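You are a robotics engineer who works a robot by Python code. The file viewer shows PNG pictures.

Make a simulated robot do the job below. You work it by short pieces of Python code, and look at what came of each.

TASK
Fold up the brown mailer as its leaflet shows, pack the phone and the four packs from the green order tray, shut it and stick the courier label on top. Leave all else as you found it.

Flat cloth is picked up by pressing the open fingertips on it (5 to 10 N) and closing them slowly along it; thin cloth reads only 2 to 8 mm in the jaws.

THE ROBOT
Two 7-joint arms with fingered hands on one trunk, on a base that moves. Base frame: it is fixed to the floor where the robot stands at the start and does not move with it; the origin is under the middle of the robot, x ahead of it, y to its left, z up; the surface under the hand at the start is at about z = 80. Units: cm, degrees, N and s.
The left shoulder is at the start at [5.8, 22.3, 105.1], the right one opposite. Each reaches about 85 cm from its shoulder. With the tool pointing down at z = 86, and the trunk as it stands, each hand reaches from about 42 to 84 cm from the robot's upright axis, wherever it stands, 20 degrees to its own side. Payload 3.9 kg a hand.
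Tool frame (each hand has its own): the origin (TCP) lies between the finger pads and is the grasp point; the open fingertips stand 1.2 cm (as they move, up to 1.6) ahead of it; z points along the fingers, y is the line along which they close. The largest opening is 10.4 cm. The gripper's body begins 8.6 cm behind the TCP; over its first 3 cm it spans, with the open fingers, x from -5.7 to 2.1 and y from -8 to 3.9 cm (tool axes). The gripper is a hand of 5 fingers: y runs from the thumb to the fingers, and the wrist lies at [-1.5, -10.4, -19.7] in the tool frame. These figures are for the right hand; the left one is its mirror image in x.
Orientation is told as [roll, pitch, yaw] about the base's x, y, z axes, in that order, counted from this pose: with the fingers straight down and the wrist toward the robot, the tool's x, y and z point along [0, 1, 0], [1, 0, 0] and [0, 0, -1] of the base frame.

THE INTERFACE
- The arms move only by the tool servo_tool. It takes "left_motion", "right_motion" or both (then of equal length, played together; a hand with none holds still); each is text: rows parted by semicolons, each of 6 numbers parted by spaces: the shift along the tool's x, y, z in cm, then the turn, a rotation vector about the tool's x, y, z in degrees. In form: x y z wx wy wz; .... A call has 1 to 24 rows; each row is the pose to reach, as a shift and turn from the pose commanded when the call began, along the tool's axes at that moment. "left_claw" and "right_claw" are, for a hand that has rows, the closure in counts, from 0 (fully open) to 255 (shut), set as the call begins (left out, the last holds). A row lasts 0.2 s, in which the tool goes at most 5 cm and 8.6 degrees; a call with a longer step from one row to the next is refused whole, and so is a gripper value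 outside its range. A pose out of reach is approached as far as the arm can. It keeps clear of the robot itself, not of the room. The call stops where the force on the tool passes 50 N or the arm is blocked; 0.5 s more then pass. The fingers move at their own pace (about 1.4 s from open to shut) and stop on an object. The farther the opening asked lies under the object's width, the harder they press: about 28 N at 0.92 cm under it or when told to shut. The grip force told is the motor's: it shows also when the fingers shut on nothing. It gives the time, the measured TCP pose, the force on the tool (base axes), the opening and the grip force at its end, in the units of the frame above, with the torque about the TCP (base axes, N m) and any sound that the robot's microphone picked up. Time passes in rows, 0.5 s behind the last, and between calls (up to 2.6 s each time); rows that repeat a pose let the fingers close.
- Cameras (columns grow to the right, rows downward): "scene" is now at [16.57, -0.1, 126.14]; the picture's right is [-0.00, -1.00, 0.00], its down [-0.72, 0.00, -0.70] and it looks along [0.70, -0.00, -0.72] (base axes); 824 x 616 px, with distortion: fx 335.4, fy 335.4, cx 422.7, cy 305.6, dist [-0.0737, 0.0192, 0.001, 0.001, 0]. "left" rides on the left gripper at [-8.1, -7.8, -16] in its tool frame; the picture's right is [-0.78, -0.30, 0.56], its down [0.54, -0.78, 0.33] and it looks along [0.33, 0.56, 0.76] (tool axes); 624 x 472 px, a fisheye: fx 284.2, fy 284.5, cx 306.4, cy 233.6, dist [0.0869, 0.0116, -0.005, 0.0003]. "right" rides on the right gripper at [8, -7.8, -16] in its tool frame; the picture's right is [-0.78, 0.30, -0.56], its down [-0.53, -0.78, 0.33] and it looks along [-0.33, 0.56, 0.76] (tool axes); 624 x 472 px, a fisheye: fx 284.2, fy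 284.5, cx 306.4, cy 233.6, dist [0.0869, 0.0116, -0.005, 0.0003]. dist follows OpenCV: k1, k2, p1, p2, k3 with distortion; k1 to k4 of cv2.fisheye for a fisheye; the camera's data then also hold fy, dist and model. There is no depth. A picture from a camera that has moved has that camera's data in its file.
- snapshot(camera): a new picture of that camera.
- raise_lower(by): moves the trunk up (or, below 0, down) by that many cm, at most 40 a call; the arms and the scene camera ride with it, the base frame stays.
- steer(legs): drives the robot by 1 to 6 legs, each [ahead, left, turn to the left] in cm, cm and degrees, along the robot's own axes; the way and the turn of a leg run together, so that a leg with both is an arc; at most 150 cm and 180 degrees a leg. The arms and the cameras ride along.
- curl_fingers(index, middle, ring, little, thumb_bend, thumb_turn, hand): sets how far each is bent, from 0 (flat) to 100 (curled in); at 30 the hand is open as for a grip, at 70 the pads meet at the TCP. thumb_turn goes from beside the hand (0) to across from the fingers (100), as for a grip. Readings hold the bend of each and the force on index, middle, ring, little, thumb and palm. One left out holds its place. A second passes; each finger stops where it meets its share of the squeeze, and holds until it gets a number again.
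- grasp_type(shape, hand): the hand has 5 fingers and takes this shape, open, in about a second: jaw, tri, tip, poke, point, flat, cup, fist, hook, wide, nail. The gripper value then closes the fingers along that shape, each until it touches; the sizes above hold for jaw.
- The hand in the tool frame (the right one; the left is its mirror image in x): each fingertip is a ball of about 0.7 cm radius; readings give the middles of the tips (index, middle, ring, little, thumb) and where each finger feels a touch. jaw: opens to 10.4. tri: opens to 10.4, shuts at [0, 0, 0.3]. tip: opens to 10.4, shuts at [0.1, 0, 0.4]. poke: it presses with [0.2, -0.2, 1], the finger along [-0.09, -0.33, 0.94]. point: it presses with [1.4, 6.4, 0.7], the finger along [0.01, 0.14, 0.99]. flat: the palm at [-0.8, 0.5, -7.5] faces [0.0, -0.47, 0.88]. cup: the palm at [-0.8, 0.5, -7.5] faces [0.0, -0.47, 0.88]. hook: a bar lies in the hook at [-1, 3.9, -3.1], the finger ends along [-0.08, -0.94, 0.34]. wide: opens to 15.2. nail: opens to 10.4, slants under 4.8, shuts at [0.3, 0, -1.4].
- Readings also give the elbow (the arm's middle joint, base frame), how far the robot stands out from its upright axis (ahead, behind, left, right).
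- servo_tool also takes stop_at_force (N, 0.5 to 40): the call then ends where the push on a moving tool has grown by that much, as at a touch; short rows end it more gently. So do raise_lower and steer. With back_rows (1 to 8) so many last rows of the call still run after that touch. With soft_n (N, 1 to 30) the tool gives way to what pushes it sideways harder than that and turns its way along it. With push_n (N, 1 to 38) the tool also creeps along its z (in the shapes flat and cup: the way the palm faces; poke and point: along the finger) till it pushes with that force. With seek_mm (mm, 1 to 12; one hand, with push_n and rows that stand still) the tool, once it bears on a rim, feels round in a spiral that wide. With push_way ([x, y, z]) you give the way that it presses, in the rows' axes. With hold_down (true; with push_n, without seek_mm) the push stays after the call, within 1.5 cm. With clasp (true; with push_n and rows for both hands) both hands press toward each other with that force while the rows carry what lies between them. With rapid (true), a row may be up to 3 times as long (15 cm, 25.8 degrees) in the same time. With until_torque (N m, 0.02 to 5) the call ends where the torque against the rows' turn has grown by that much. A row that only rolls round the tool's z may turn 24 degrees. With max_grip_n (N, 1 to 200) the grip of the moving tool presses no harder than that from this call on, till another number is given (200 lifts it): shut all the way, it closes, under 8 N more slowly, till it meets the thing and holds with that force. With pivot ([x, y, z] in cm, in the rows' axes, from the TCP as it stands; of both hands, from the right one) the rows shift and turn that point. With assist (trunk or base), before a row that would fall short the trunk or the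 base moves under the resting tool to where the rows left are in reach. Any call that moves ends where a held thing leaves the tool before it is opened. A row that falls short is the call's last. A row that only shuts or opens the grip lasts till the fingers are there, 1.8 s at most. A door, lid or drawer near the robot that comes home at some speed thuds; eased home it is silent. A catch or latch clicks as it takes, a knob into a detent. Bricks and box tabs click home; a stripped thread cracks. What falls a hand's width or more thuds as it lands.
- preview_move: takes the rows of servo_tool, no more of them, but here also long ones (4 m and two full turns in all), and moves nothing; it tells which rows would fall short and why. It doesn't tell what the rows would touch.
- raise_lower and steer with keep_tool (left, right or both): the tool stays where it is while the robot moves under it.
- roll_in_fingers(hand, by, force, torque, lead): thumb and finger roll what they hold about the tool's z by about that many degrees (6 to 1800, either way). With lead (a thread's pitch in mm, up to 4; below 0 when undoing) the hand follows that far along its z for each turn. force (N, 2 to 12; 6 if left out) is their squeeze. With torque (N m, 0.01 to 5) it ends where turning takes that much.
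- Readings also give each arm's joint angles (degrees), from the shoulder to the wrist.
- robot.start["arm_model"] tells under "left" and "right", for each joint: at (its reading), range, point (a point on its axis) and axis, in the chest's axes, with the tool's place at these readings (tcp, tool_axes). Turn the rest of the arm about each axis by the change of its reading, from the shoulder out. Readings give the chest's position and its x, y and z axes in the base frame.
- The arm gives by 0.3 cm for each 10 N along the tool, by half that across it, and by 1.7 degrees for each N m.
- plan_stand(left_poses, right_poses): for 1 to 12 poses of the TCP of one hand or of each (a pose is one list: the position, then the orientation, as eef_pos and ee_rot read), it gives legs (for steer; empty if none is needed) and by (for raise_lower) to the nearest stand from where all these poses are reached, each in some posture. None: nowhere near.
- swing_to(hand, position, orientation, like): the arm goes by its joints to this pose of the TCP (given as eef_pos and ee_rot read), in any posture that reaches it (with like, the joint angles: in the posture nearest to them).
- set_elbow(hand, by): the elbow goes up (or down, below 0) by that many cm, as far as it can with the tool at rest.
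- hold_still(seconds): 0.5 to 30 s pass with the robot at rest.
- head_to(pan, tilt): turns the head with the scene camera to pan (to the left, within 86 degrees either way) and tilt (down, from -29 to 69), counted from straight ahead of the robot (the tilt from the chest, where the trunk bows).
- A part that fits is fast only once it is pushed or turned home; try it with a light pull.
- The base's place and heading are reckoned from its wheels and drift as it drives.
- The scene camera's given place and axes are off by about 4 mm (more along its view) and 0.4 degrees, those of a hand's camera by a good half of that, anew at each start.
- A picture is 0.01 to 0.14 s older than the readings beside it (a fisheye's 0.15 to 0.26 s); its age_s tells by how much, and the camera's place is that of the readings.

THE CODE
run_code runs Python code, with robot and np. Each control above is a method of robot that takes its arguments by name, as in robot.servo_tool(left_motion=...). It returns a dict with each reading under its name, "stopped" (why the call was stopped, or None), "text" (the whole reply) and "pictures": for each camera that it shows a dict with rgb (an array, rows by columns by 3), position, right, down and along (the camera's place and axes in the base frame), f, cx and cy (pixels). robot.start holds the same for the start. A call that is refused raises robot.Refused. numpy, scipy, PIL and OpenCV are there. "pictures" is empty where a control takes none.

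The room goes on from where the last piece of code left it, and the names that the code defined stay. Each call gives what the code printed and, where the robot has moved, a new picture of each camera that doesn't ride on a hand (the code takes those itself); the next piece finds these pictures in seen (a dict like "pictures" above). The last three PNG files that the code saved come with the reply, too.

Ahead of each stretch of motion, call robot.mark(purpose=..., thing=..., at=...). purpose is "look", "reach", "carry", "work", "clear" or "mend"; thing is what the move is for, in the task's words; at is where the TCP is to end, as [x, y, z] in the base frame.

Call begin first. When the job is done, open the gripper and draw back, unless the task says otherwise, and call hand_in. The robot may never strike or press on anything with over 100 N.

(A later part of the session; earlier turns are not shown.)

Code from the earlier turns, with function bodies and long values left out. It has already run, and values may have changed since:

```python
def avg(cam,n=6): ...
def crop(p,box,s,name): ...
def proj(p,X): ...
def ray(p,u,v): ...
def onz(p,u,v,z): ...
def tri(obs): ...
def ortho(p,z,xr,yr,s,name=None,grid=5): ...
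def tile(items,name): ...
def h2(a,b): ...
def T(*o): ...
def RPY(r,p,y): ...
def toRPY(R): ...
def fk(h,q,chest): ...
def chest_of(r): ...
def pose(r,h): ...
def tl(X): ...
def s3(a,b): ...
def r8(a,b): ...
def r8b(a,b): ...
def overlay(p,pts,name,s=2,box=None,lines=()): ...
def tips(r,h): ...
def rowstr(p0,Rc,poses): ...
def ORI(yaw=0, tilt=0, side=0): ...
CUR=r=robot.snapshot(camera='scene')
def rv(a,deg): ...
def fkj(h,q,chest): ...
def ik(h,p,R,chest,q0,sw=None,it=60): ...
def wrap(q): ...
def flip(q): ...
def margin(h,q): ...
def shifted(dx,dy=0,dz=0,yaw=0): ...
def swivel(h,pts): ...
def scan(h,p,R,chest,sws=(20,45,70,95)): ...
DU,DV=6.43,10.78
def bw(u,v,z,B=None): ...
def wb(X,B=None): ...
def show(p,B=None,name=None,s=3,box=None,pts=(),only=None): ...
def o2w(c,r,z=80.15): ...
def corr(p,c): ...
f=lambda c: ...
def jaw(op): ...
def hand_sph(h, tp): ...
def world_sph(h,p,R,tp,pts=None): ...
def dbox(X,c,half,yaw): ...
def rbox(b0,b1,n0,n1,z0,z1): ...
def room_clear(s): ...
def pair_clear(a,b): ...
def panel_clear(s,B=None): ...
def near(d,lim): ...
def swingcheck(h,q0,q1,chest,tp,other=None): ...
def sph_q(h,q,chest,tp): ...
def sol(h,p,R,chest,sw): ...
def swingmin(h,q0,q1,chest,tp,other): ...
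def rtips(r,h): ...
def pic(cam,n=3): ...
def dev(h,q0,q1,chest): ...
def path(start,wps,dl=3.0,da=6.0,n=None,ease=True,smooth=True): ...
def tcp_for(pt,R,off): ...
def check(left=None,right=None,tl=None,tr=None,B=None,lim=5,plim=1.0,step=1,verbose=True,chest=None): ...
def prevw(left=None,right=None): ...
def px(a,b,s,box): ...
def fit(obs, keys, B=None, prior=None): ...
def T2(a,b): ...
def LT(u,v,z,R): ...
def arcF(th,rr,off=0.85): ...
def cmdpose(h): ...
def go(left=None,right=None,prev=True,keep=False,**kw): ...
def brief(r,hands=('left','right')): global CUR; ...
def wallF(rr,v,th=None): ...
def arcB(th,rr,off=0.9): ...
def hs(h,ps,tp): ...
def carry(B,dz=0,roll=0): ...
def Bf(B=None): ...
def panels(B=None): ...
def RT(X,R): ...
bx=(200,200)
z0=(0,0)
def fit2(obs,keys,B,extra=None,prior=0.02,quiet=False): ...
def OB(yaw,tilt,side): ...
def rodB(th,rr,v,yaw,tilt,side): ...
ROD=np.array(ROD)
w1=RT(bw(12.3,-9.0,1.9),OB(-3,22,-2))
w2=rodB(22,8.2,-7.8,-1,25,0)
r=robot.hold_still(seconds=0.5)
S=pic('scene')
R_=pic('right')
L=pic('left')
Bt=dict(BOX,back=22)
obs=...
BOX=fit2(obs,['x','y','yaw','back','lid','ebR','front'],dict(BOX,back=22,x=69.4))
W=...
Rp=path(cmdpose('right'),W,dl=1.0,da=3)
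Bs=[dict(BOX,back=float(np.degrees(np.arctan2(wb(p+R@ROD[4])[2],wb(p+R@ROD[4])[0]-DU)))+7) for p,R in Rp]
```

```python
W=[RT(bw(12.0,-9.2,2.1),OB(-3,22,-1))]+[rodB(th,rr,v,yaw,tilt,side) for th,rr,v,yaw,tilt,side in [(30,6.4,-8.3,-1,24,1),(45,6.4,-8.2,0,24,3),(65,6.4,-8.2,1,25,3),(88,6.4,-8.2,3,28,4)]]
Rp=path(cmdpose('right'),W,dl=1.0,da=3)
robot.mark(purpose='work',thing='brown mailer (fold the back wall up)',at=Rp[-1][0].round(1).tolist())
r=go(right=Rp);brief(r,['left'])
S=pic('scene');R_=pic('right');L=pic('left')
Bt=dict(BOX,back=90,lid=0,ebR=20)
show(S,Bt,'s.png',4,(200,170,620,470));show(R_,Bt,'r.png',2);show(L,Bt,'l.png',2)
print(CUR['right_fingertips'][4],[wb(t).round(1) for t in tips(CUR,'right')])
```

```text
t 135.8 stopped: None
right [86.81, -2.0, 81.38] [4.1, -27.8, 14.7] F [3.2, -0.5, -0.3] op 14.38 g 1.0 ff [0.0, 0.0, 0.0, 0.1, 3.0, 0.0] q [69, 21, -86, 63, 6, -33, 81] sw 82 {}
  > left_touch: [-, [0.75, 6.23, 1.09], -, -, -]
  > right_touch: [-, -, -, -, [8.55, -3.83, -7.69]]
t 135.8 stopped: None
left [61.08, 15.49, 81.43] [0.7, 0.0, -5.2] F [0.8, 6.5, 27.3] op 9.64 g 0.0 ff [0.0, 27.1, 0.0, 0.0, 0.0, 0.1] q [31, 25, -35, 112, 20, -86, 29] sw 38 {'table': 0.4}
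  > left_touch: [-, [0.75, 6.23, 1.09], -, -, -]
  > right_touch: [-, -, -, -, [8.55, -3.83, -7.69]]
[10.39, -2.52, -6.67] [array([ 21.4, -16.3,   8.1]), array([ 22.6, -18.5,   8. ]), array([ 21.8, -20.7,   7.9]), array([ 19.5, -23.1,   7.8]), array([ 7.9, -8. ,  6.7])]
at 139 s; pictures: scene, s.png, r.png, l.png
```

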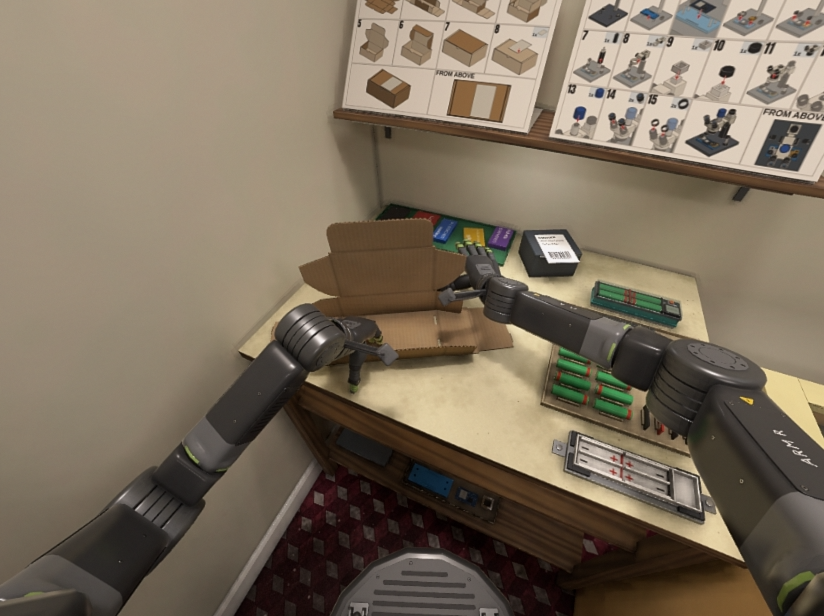

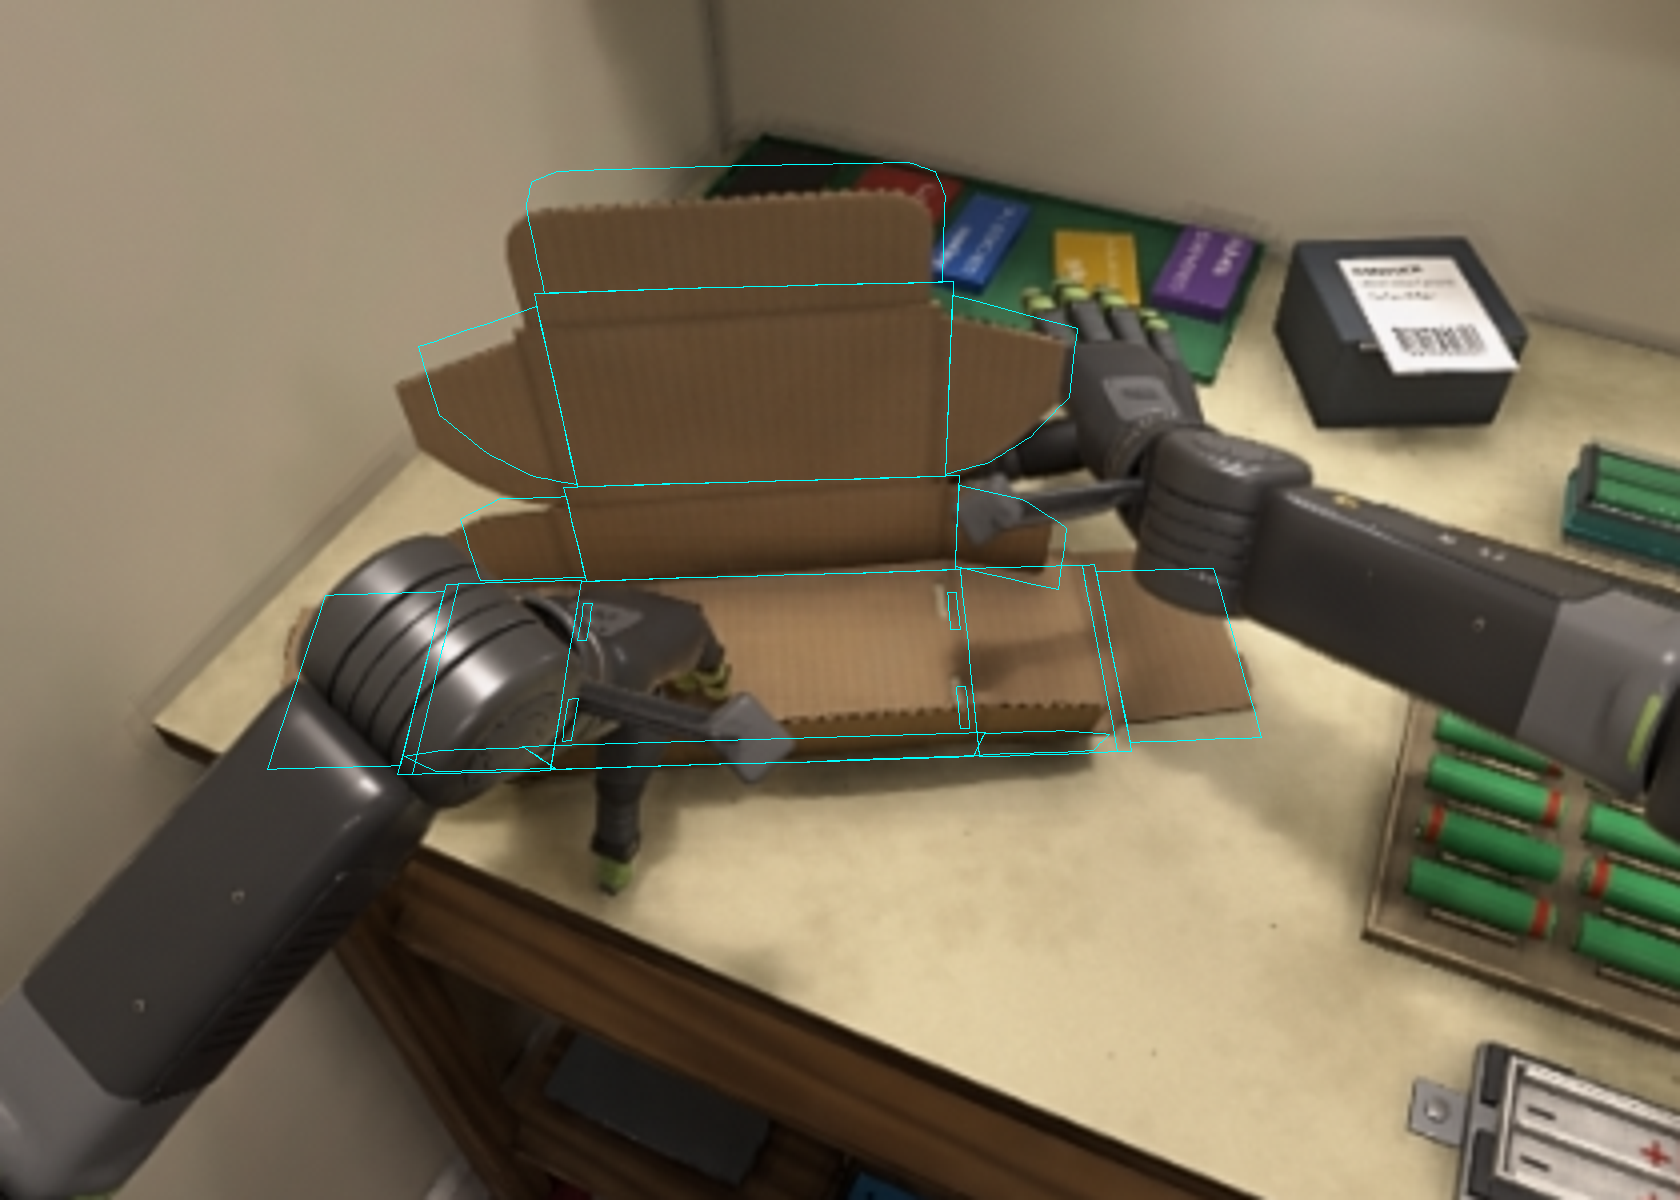

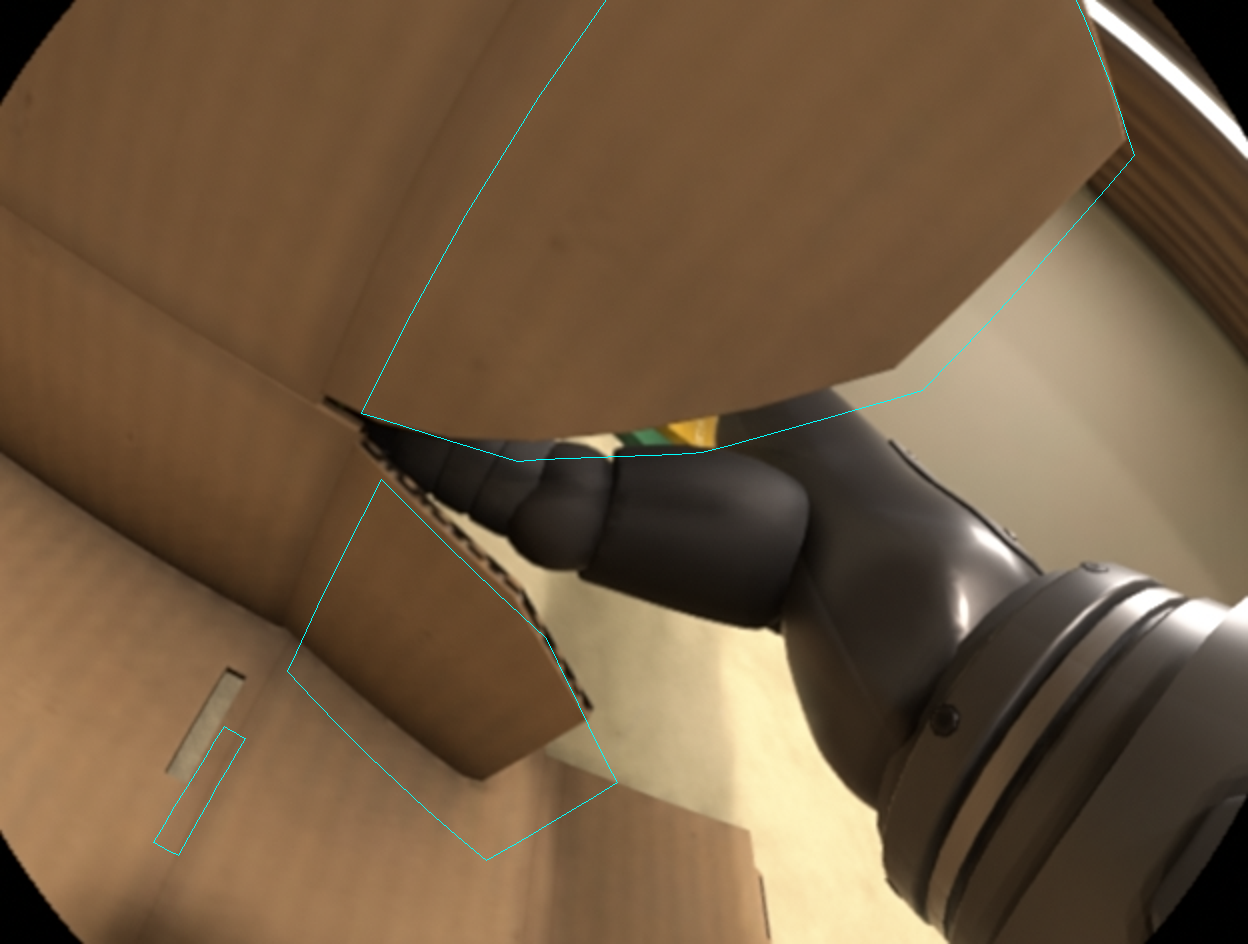

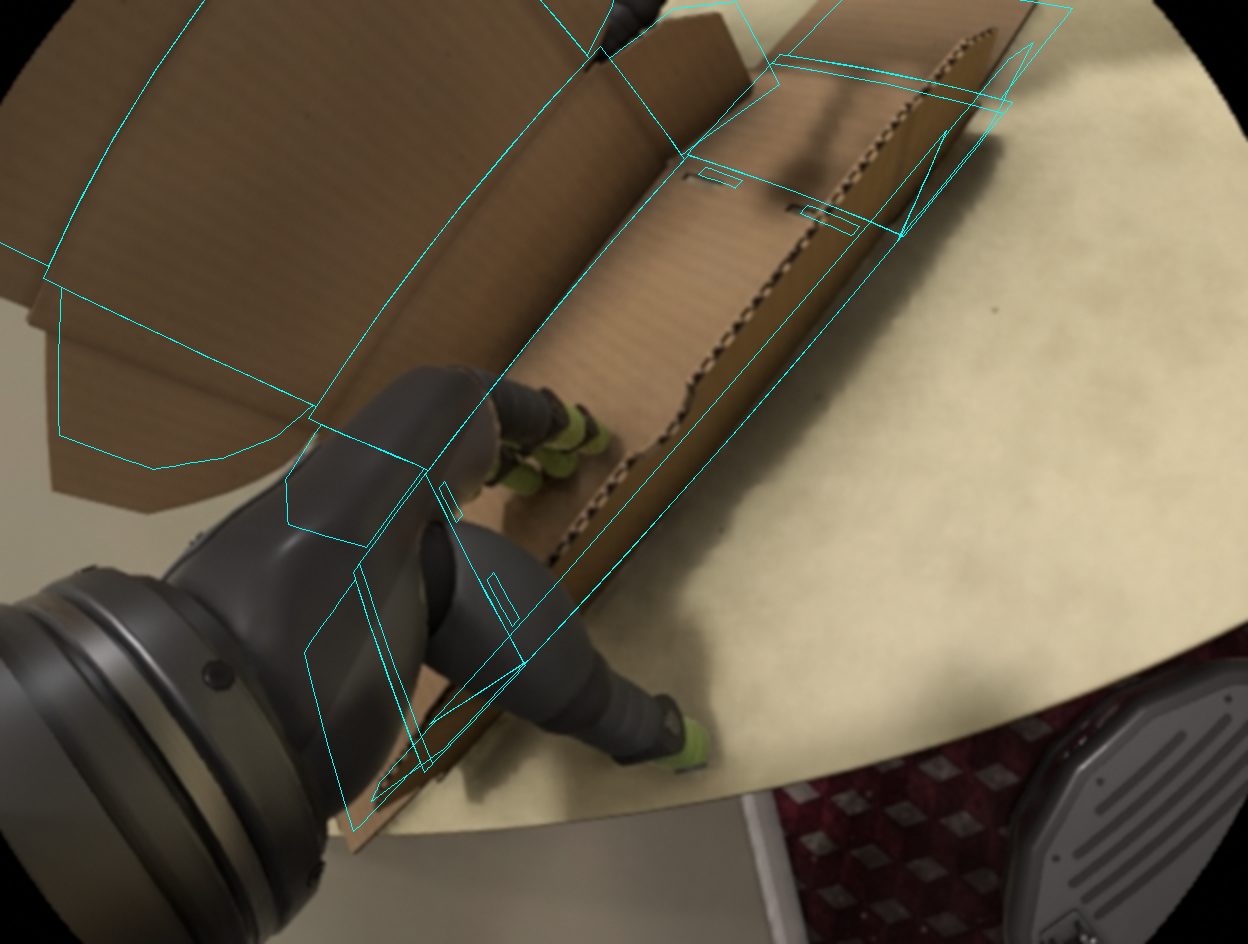

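```python
b2=(200,170)
obs=[(S,px(396,386,4,b2),'wingL',4),(S,px(418,446,4,b2),'wingL',3),(S,px(1252,708,4,b2),'iR',3),(S,px(941,601,4,b2),'slotR1',[0,1,2,3]),(S,px(935,301,4,b2),'lid',3),
 (R_,px(1128,140,2,z0),'wingR',4),(R_,px(894,368,2,z0),'wingR',3),(R_,px(590,712,2,z0),'ebR',2),
 (R_,px(228,667,2,z0),'slotR1',1),(R_,px(246,677,2,z0),'slotR1',2),(R_,px(166,772,2,z0),'slotR1',0),(R_,px(749,831,2,z0),'iR',2),(L,px(52,490,2,z0),'wingL',4),(L,px(148,513,2,z0),'wingL',3),(L,px(996,30,2,z0),'efR',2),(L,px(355,853,2,z0),'iL',3)]
BOX=fit2(obs,['x','y','yaw','back','lid','ebR','front','wingR'],dict(BOX,back=95,yaw=14))
print([wb(t).round(1) for t in tips(CUR,'left')],[wb(t).round(1) for t in tips(CUR,'right')])
W=[rodB(th,rr,v,yaw,tilt,side) for th,rr,v,yaw,tilt,side in [(108,6.2,-8.4,3,33,4),(122,6.1,-8.4,4,37,5),(131,6.1,-8.4,4,39,5)]]
Rp=path(cmdpose('right'),W,dl=1.0,da=3);print(len(Rp))
Bs=[dict(BOX,back=float(np.degrees(np.arctan2(wb(p+R@ROD[4])[2],wb(p+R@ROD[4])[0]-DU)))+10) for p,R in Rp]
check(right=Rp,tr=ROD,B=Bs,lim=3,plim=0.8,step=1)
print([round(b['back']) for b in Bs],near(panel_clear(hs('left',pose(CUR,'left'),rtips(CUR,'left')),Bs[-1]),1))
```

```text
{'x': 69.89, 'y': 12.77, 'yaw': 15.72, 'back': 100.28, 'lid': -4.19, 'ebR': 13.26, 'front': 60.94, 'wingR': -1.9} res [[-0.2, 0.0], [0.3, 0.6], [-0.0, -1.3], [0.3, -1.7], [1.8, 0.5], [0.4, -6.8], [-3.8, 0.6], [1.3, 0.3], [-0.3, 0.2], [0.8, 0.5], [-0.3, 1.0], [-2.4, -4.1], [-2.7, -1.6], [0.3, -0.2], [-0.6, 1.5], [3.0, -1.8]]
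[array([-2.5,  2.3,  1.1]), array([-1.7,  3.8,  1.1]), array([-1.1,  5.5,  1.5]), array([-0.8,  6.9,  3.4]), array([-13.4,   7.1,   1.2])] [array([ 19.7, -17.9,   8.1]), array([ 20.8, -20.2,   8. ]), array([ 19.8, -22.3,   7.9]), array([ 17.4, -24.6,   7.8]), array([ 6.8, -8.8,  6.7])]
6
0  r:[86.7 -1.7 81.6] {}{'back': (-0.2, 30), 'lid': (0.3, 29), 'wingR': (0.0, 31), 'ebR': (-0.2, 30)} pair 11.6
1  r:[86.7 -1.4 81.7] {}{'back': (-0.2, 30), 'lid': (0.2, 30), 'wingR': (0.0, 31), 'ebR': (-0.2, 30)} pair 11.5
2  r:[86.7 -1.2 81.8] {}{'back': (-0.2, 30), 'lid': (0.3, 30), 'wingR': (0.2, 31), 'ebR': (-0.2, 30)} pair 11.5
3  r:[86.2 -1.1 81.7] {}{'back': (-0.1, 30), 'lid': (0.4, 30), 'wingR': (0.4, 31), 'ebR': (-0.1, 30)} pair 11.6
4  r:[85.6 -1.2 81.5] {}{'back': (-0.1, 30), 'lid': (0.4, 30), 'wingR': (0.4, 31), 'ebR': (-0.1, 30)} pair 11.6
5  r:[85.1 -1.3 81.4] {'batt': 2.5}{'back': (-0.1, 30), 'lid': (0.5, 30), 'wingR': (0.4, 31), 'ebR': (-0.1, 30)} pair 11.3
[103, 106, 110, 118, 126, 132] {'base': (0.1, 7), 'front': (0.7, 33), 'lid': (0.9, 42)}
at 139 s; pictures: none, as the robot has not moved
```

```python
robot.mark(purpose='work',thing='brown mailer (crease the back wall)',at=Rp[-1][0].round(1).tolist())
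r=go(right=Rp);brief(r,['left'])
S=pic('scene');R_=pic('right');L=pic('left')
Bt=dict(BOX,back=130,lid=-3,ebR=5)
show(S,Bt,'s.png',4,(200,170,620,470));show(R_,Bt,'r.png',2);show(L,Bt,'l.png',2)
print(CUR['right_fingertips'][4],[wb(t).round(1) for t in tips(CUR,'right')])
```

```text
t 141.0 stopped: None
right [85.55, -1.22, 81.67] [5.6, -38.3, 18.8] F [5.4, 0.6, 4.5] op 14.1 g 3.5 ff [0.0, 0.0, 0.0, 0.0, 6.6, 0.0] q [58, 23, -74, 68, -20, -27, 91] sw 71 {'batt': 2.3}
  > left_touch: [-, [0.68, 5.83, 1.2], -, -, -]
  > right_touch: [-, -, -, -, [8.12, -3.71, -7.56]]
t 141.0 stopped: None
left [61.04, 15.27, 81.64] [0.5, 0.1, -5.8] F [-0.1, 2.5, 28.7] op 9.56 g 0.0 ff [0.1, 29.2, 0.0, 0.0, 0.0, 0.0] q [31, 25, -35, 112, 21, -85, 28] sw 38 {'table': 0.5}
  > left_touch: [-, [0.68, 5.83, 1.2], -, -, -]
  > right_touch: [-, -, -, -, [8.12, -3.71, -7.56]]
[10.36, -2.27, -6.59] [array([ 17.3, -16.4,   9.6]), array([ 18.5, -18.6,   9.7]), array([ 17.8, -20.8,   9.4]), array([ 15.6, -23.2,   8.8]), array([ 4.3, -8.4,  6.2])]
at 144 s; pictures: scene, s.png, r.png, l.png
```

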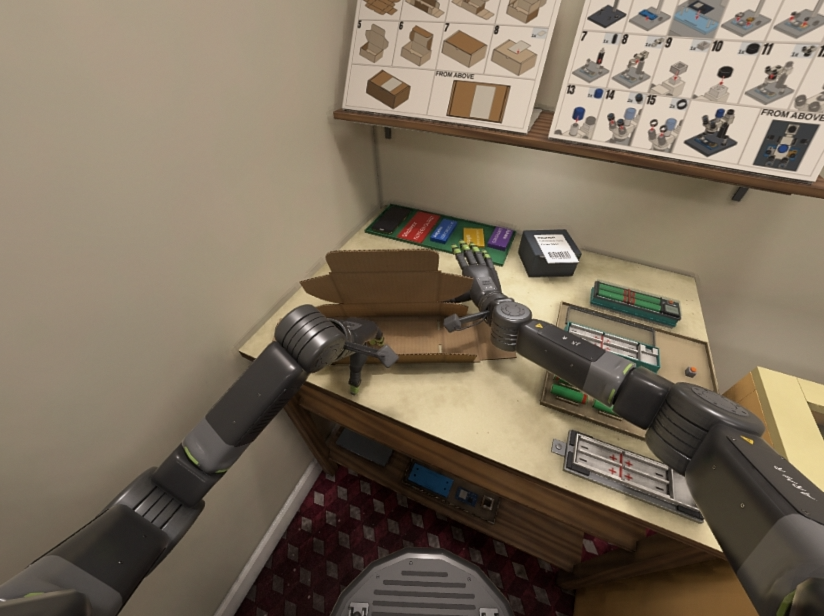

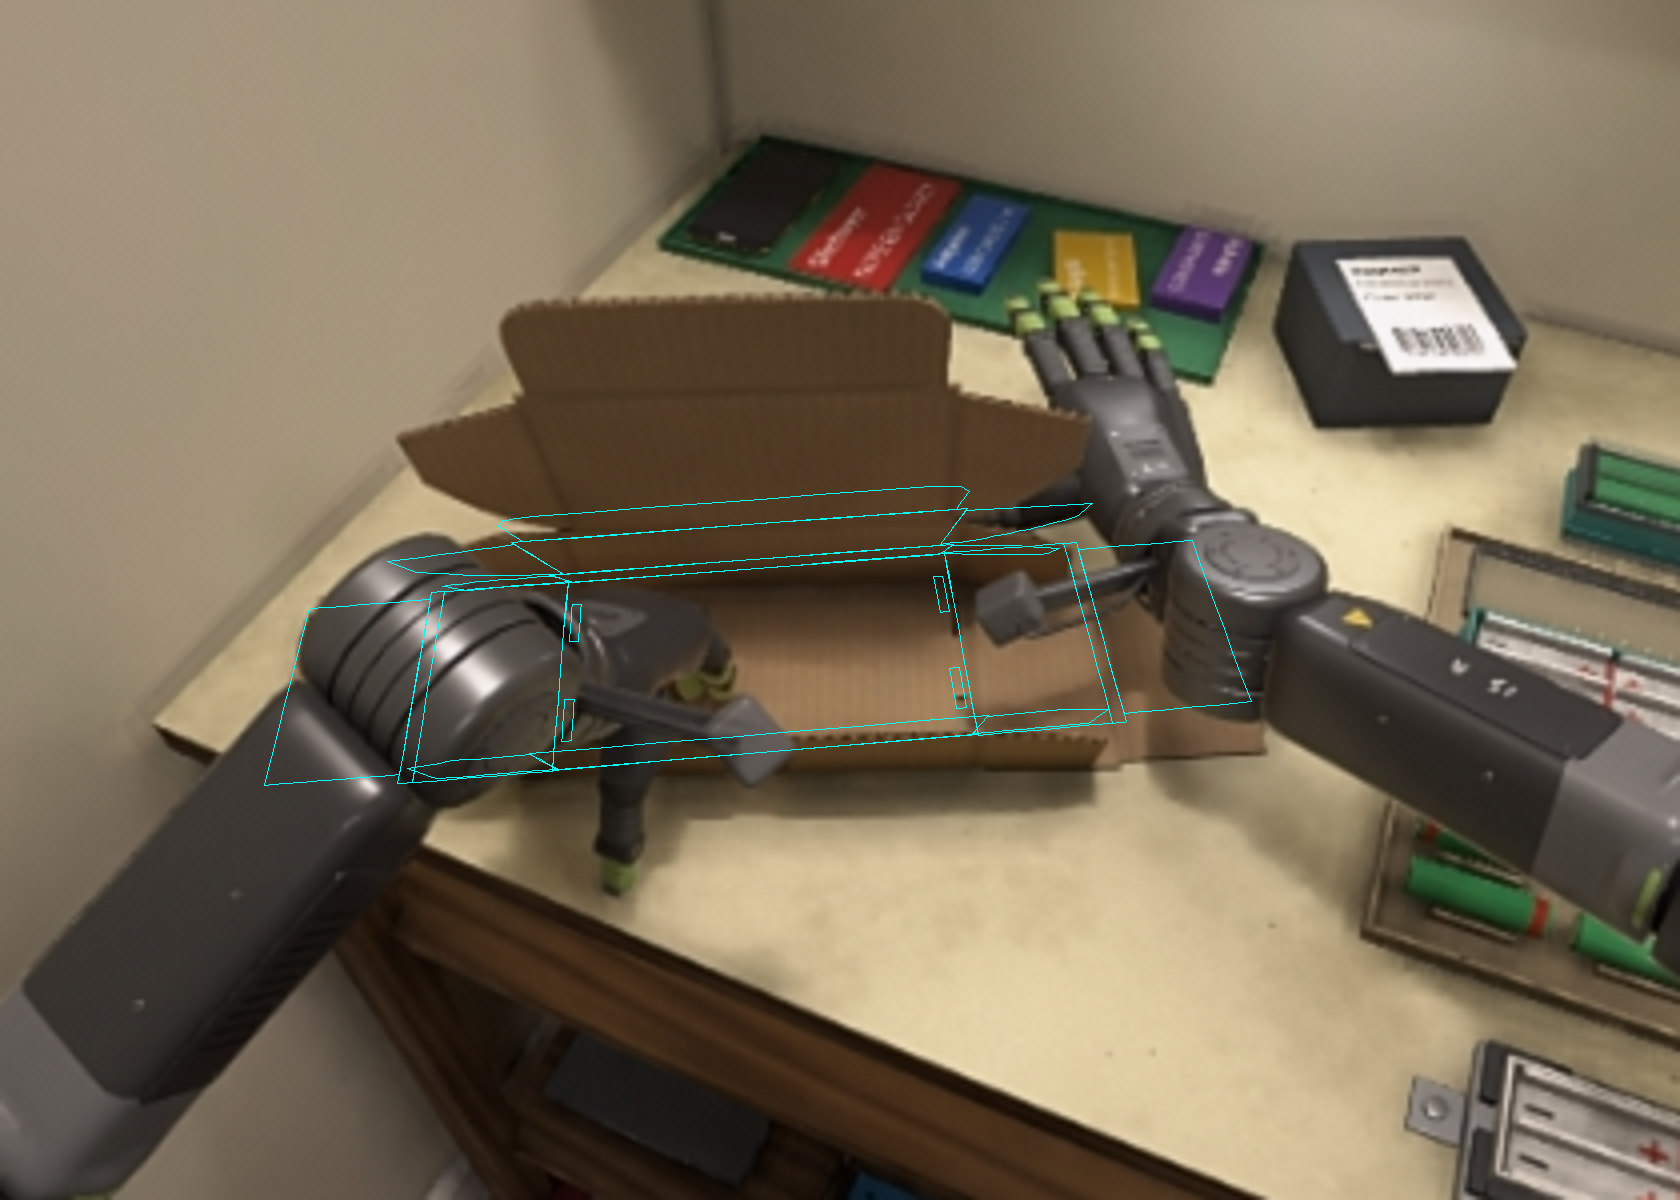

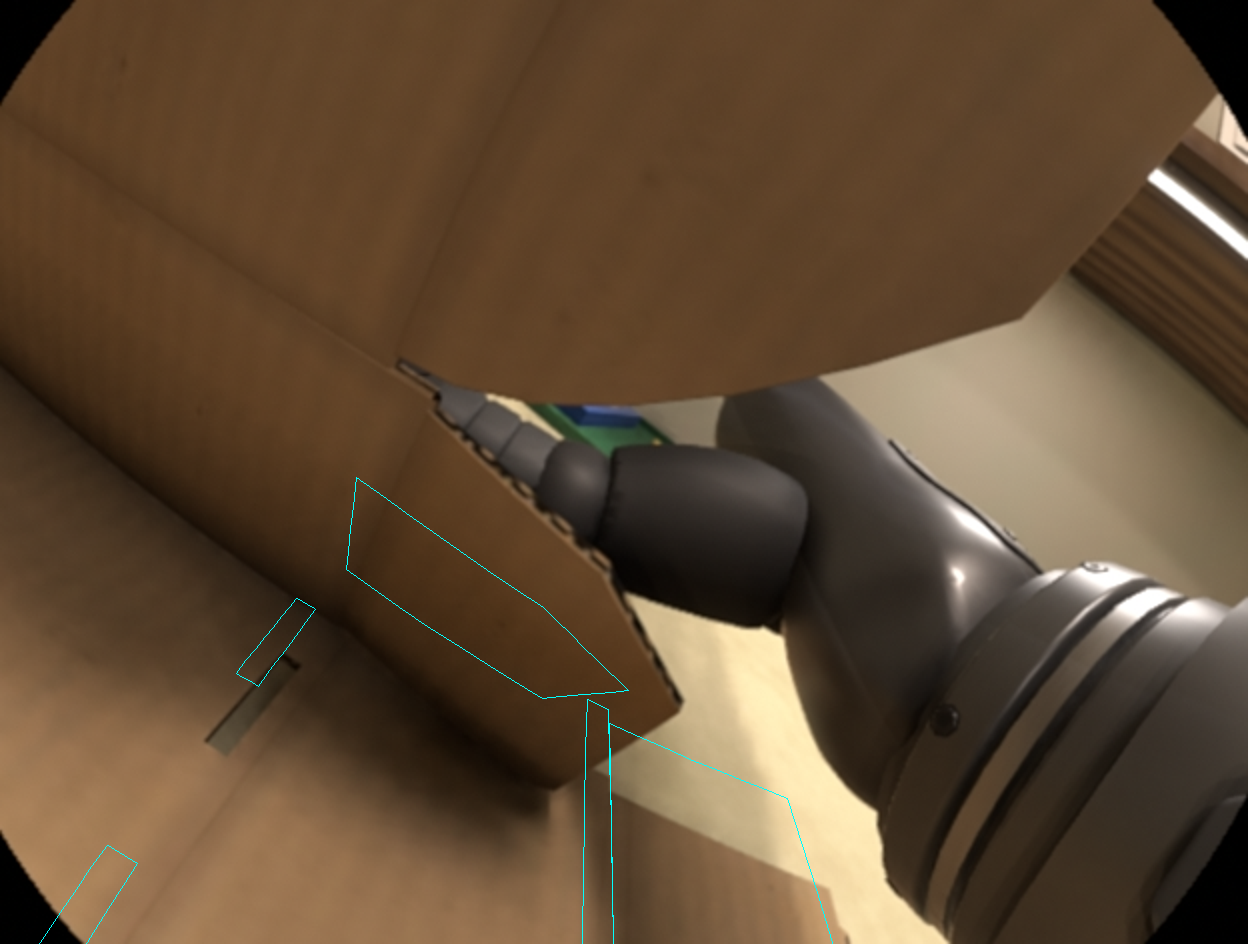

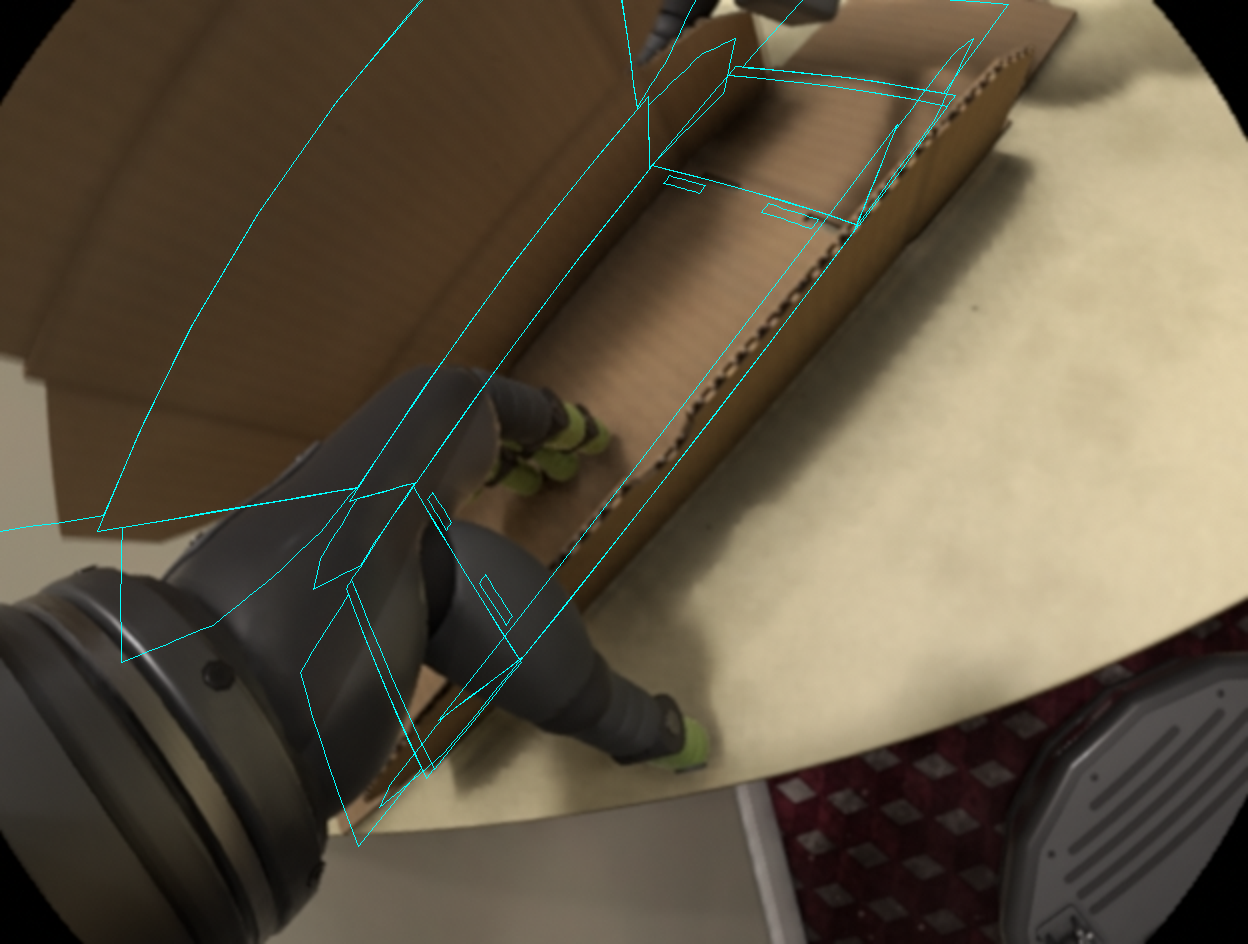

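```python
obs=[(S,px(397,438,4,b2),'wingL',4),(S,px(420,480,4,b2),'wingL',3),(S,px(1265,750,4,b2),'iR',3),(S,px(1089,421,4,b2),'wingR',4),(S,px(958,388,4,b2),'lid',3),(S,px(516,399,4,b2),'lid',2),
 (R_,px(1023,318,2,z0),'wingR',3),(R_,px(681,706,2,z0),'ebR',2),
 (R_,px(300,665,2,z0),'slotR1',2),(R_,px(205,741,2,z0),'slotR1',0),(R_,px(223,755,2,z0),'slotR1',3),(R_,px(829,887,2,z0),'iR',2),(L,px(61,538,2,z0),'wingL',4),(L,px(1030,48,2,z0),'efR',2),(L,px(343,832,2,z0),'iL',3),(L,px(1078,13,2,z0),'iR',3)]
Bq=fit2(obs,['x','y','z','yaw','pitch','roll','back','lid','ebR','front','sR'],dict(BOX,back=112,yaw=11),lambda P:[10*(P['base'][:,2].min()-80.15)])
print(panels(Bq)['base'].round(2))
BOX=dict(Bq,z=80.15,pitch=0,roll=0,sR=0)
print([wb(t).round(1) for t in tips(CUR,'left')],[wb(t).round(1) for t in tips(CUR,'right')])
W=[rodB(th,rr,v,yaw,tilt,side) for th,rr,v,yaw,tilt,side in [(131,5.9,-7.8,7,38,5),(142,5.6,-7.8,7,39,5)]]
Rp=path(cmdpose('right'),W,dl=0.6,da=3);print(len(Rp),wb(cmdpose('right')[0]+cmdpose('right')[1]@ROD[4]))
Bs=[dict(BOX,back=float(np.degrees(np.arctan2(wb(p+R@ROD[4])[2],wb(p+R@ROD[4])[0]-DU)))+2) for p,R in Rp]
check(right=Rp,tr=ROD,B=Bs,lim=3,plim=0.8,step=1)
print([round(b['back']) for b in Bs],near(panel_clear(hs('left',pose(CUR,'left'),rtips(CUR,'left')),Bs[-1]),1))
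```

```text
{'x': 69.0, 'y': 12.41, 'z': 80.39, 'yaw': 10.91, 'pitch': 1.79, 'roll': -0.36, 'back': 113.23, 'lid': -4.08, 'ebR': 7.23, 'front': 59.06, 'sR': -0.75} res [[-0.9, 0.1], [0.6, 1.2], [-1.1, -1.0], [-0.4, -0.3], [-0.3, 0.8], [-1.6, 0.5], [-0.0, -0.0], [1.7, 0.3], [0.2, 0.5], [-3.2, -0.7], [0.3, 0.8], [-0.9, -0.2], [-1.2, -1.0], [-0.1, 0.1], [0.3, -1.2], [-4.8, -0.5]]
[[64.73  0.61 80.66]
 [77.35  3.04 80.26]
 [73.27 24.21 80.12]
 [60.65 21.78 80.52]]
[array([-1.8,  2. ,  1.3]), array([-1.6,  3.7,  1.2]), array([-0.7,  5.3,  1.7]), array([-0.5,  6.7,  3.6]), array([-13.1,   6. ,   1.5])] [array([ 19.5, -14.7,   9.6]), array([ 21. , -16.8,   9.7]), array([ 20.4, -19. ,   9.4]), array([ 18.5, -21.7,   8.8]), array([ 5.9, -7.8,  6.2])]
7 [ 5.03358442 -7.92065798  5.31376262]
0  r:[85.  -1.3 81.4] {'batt': 1.8}{'back': (-0.9, 30), 'lid': (0.5, 30), 'wingR': (0.6, 30), 'ebR': (-0.9, 31)} pair 11.1
1  r:[84.6 -1.5 81.4] {'batt': 1.8}{'back': (-0.9, 30), 'lid': (0.4, 30), 'wingR': (0.5, 30), 'ebR': (-0.9, 31)} pair 10.9
2  r:[84.  -1.6 81.3] {'batt': 1.8}{'back': (-0.9, 30), 'lid': (0.2, 30), 'wingR': (0.3, 30), 'ebR': (-0.9, 31)} pair 10.6
3  r:[83.5 -1.8 81.2] {'batt': 1.7}{'back': (-0.9, 30), 'lid': (0.1, 30), 'wingR': (0.2, 30), 'ebR': (-0.9, 31)} pair 10.3
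4  r:[83.1 -1.8 81. ] {'batt': 1.5}{'back': (-0.9, 30), 'lid': (0.0, 30), 'wingR': (0.2, 30), 'ebR': (-0.8, 31)} pair 10.1
5  r:[82.9 -1.9 80.6] {'batt': 1.1, 'jig': 2.6}{'back': (-0.9, 30), 'lid': (0.2, 30), 'wingR': (0.3, 30), 'ebR': (-0.8, 31)} pair 9.9
6  r:[82.7 -1.9 80.3] {'table': 2.7, 'batt': 0.7, 'jig': 2.1}{'back': (-0.9, 30), 'lid': (0.3, 30), 'wingR': (0.4, 30), 'ebR': (-0.8, 31)} pair 9.7
[110, 114, 118, 122, 126, 131, 134] {'base': (0.3, 7), 'front': (0.4, 33), 'lid': (0.1, 42), 'flap': (-0.2, 46), 'wingL': (0.9, 42)}
at 144 s; pictures: none, as the robot has not moved
```

```python
W=[rodB(th,rr,v,yaw,tilt,side) for th,rr,v,yaw,tilt,side in [(131,5.9,-7.8,7,36,4),(141,5.7,-7.8,7,35.5,3.5)]]
Rp=path(cmdpose('right'),W,dl=0.6,da=3)
check(right=Rp,tr=ROD,B=dict(BOX,back=132,lid=-4),lim=3,plim=0.8,step=9)
robot.mark(purpose='work',thing='brown mailer (crease the back wall)',at=Rp[-1][0].round(1).tolist())
r=go(right=Rp);brief(r,['left'])
S=pic('scene');R_=pic('right');L=pic('left')
Bt=dict(BOX,back=130,lid=-4,ebR=3,front=68)
show(S,Bt,'s.png',4,(200,170,620,470));show(R_,Bt,'r.png',2);show(L,Bt,'l.png',2)
print(CUR['right_fingertips'][4],[wb(t).round(1) for t in tips(CUR,'right')])
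```

```text
0  r:[85.1 -1.4 81.4] {'batt': 1.9}{'wingR': (0.3, 49)} pair 11.1
7  r:[82.4 -2.2 80.2] {'batt': 1.7}{'back': (-1.0, 30), 'lid': (0.1, 30), 'wingR': (0.3, 30), 'ebR': (-0.9, 31)} pair 9.7
t 146.5 stopped: None
right [82.31, -2.21, 80.45] [4.0, -34.6, 17.1] F [3.6, 0.6, 4.1] op 14.33 g 3.4 ff [0.0, 0.0, 0.0, 0.1, 6.8, 0.0] q [58, 26, -78, 76, -14, -36, 88] sw 74 {'batt': 2.5}
  > left_touch: [-, [0.79, 6.44, 1.1], -, -, -]
  > right_touch: [-, -, -, -, [5.2, -4.26, -7.72]]
t 146.5 stopped: None
left [60.51, 15.14, 81.26] [0.4, 0.3, -6.1] F [-7.3, 0.8, 27.3] op 9.63 g 0.1 ff [0.0, 27.1, 0.0, 0.0, 0.0, 0.8] q [31, 25, -35, 112, 21, -85, 28] sw 38 {'table': 0.2}
  > left_touch: [-, [0.79, 6.44, 1.1], -, -, -]
  > right_touch: [-, -, -, -, [5.2, -4.26, -7.72]]
[10.39, -2.53, -6.59] [array([ 16.7, -15.1,   8. ]), array([ 18. , -17.2,   8. ]), array([ 17.4, -19.5,   7.8]), array([ 15.3, -22. ,   7.4]), array([ 3. , -7.7,  5. ])]
at 149 s; pictures: scene, s.png, r.png, l.png
```

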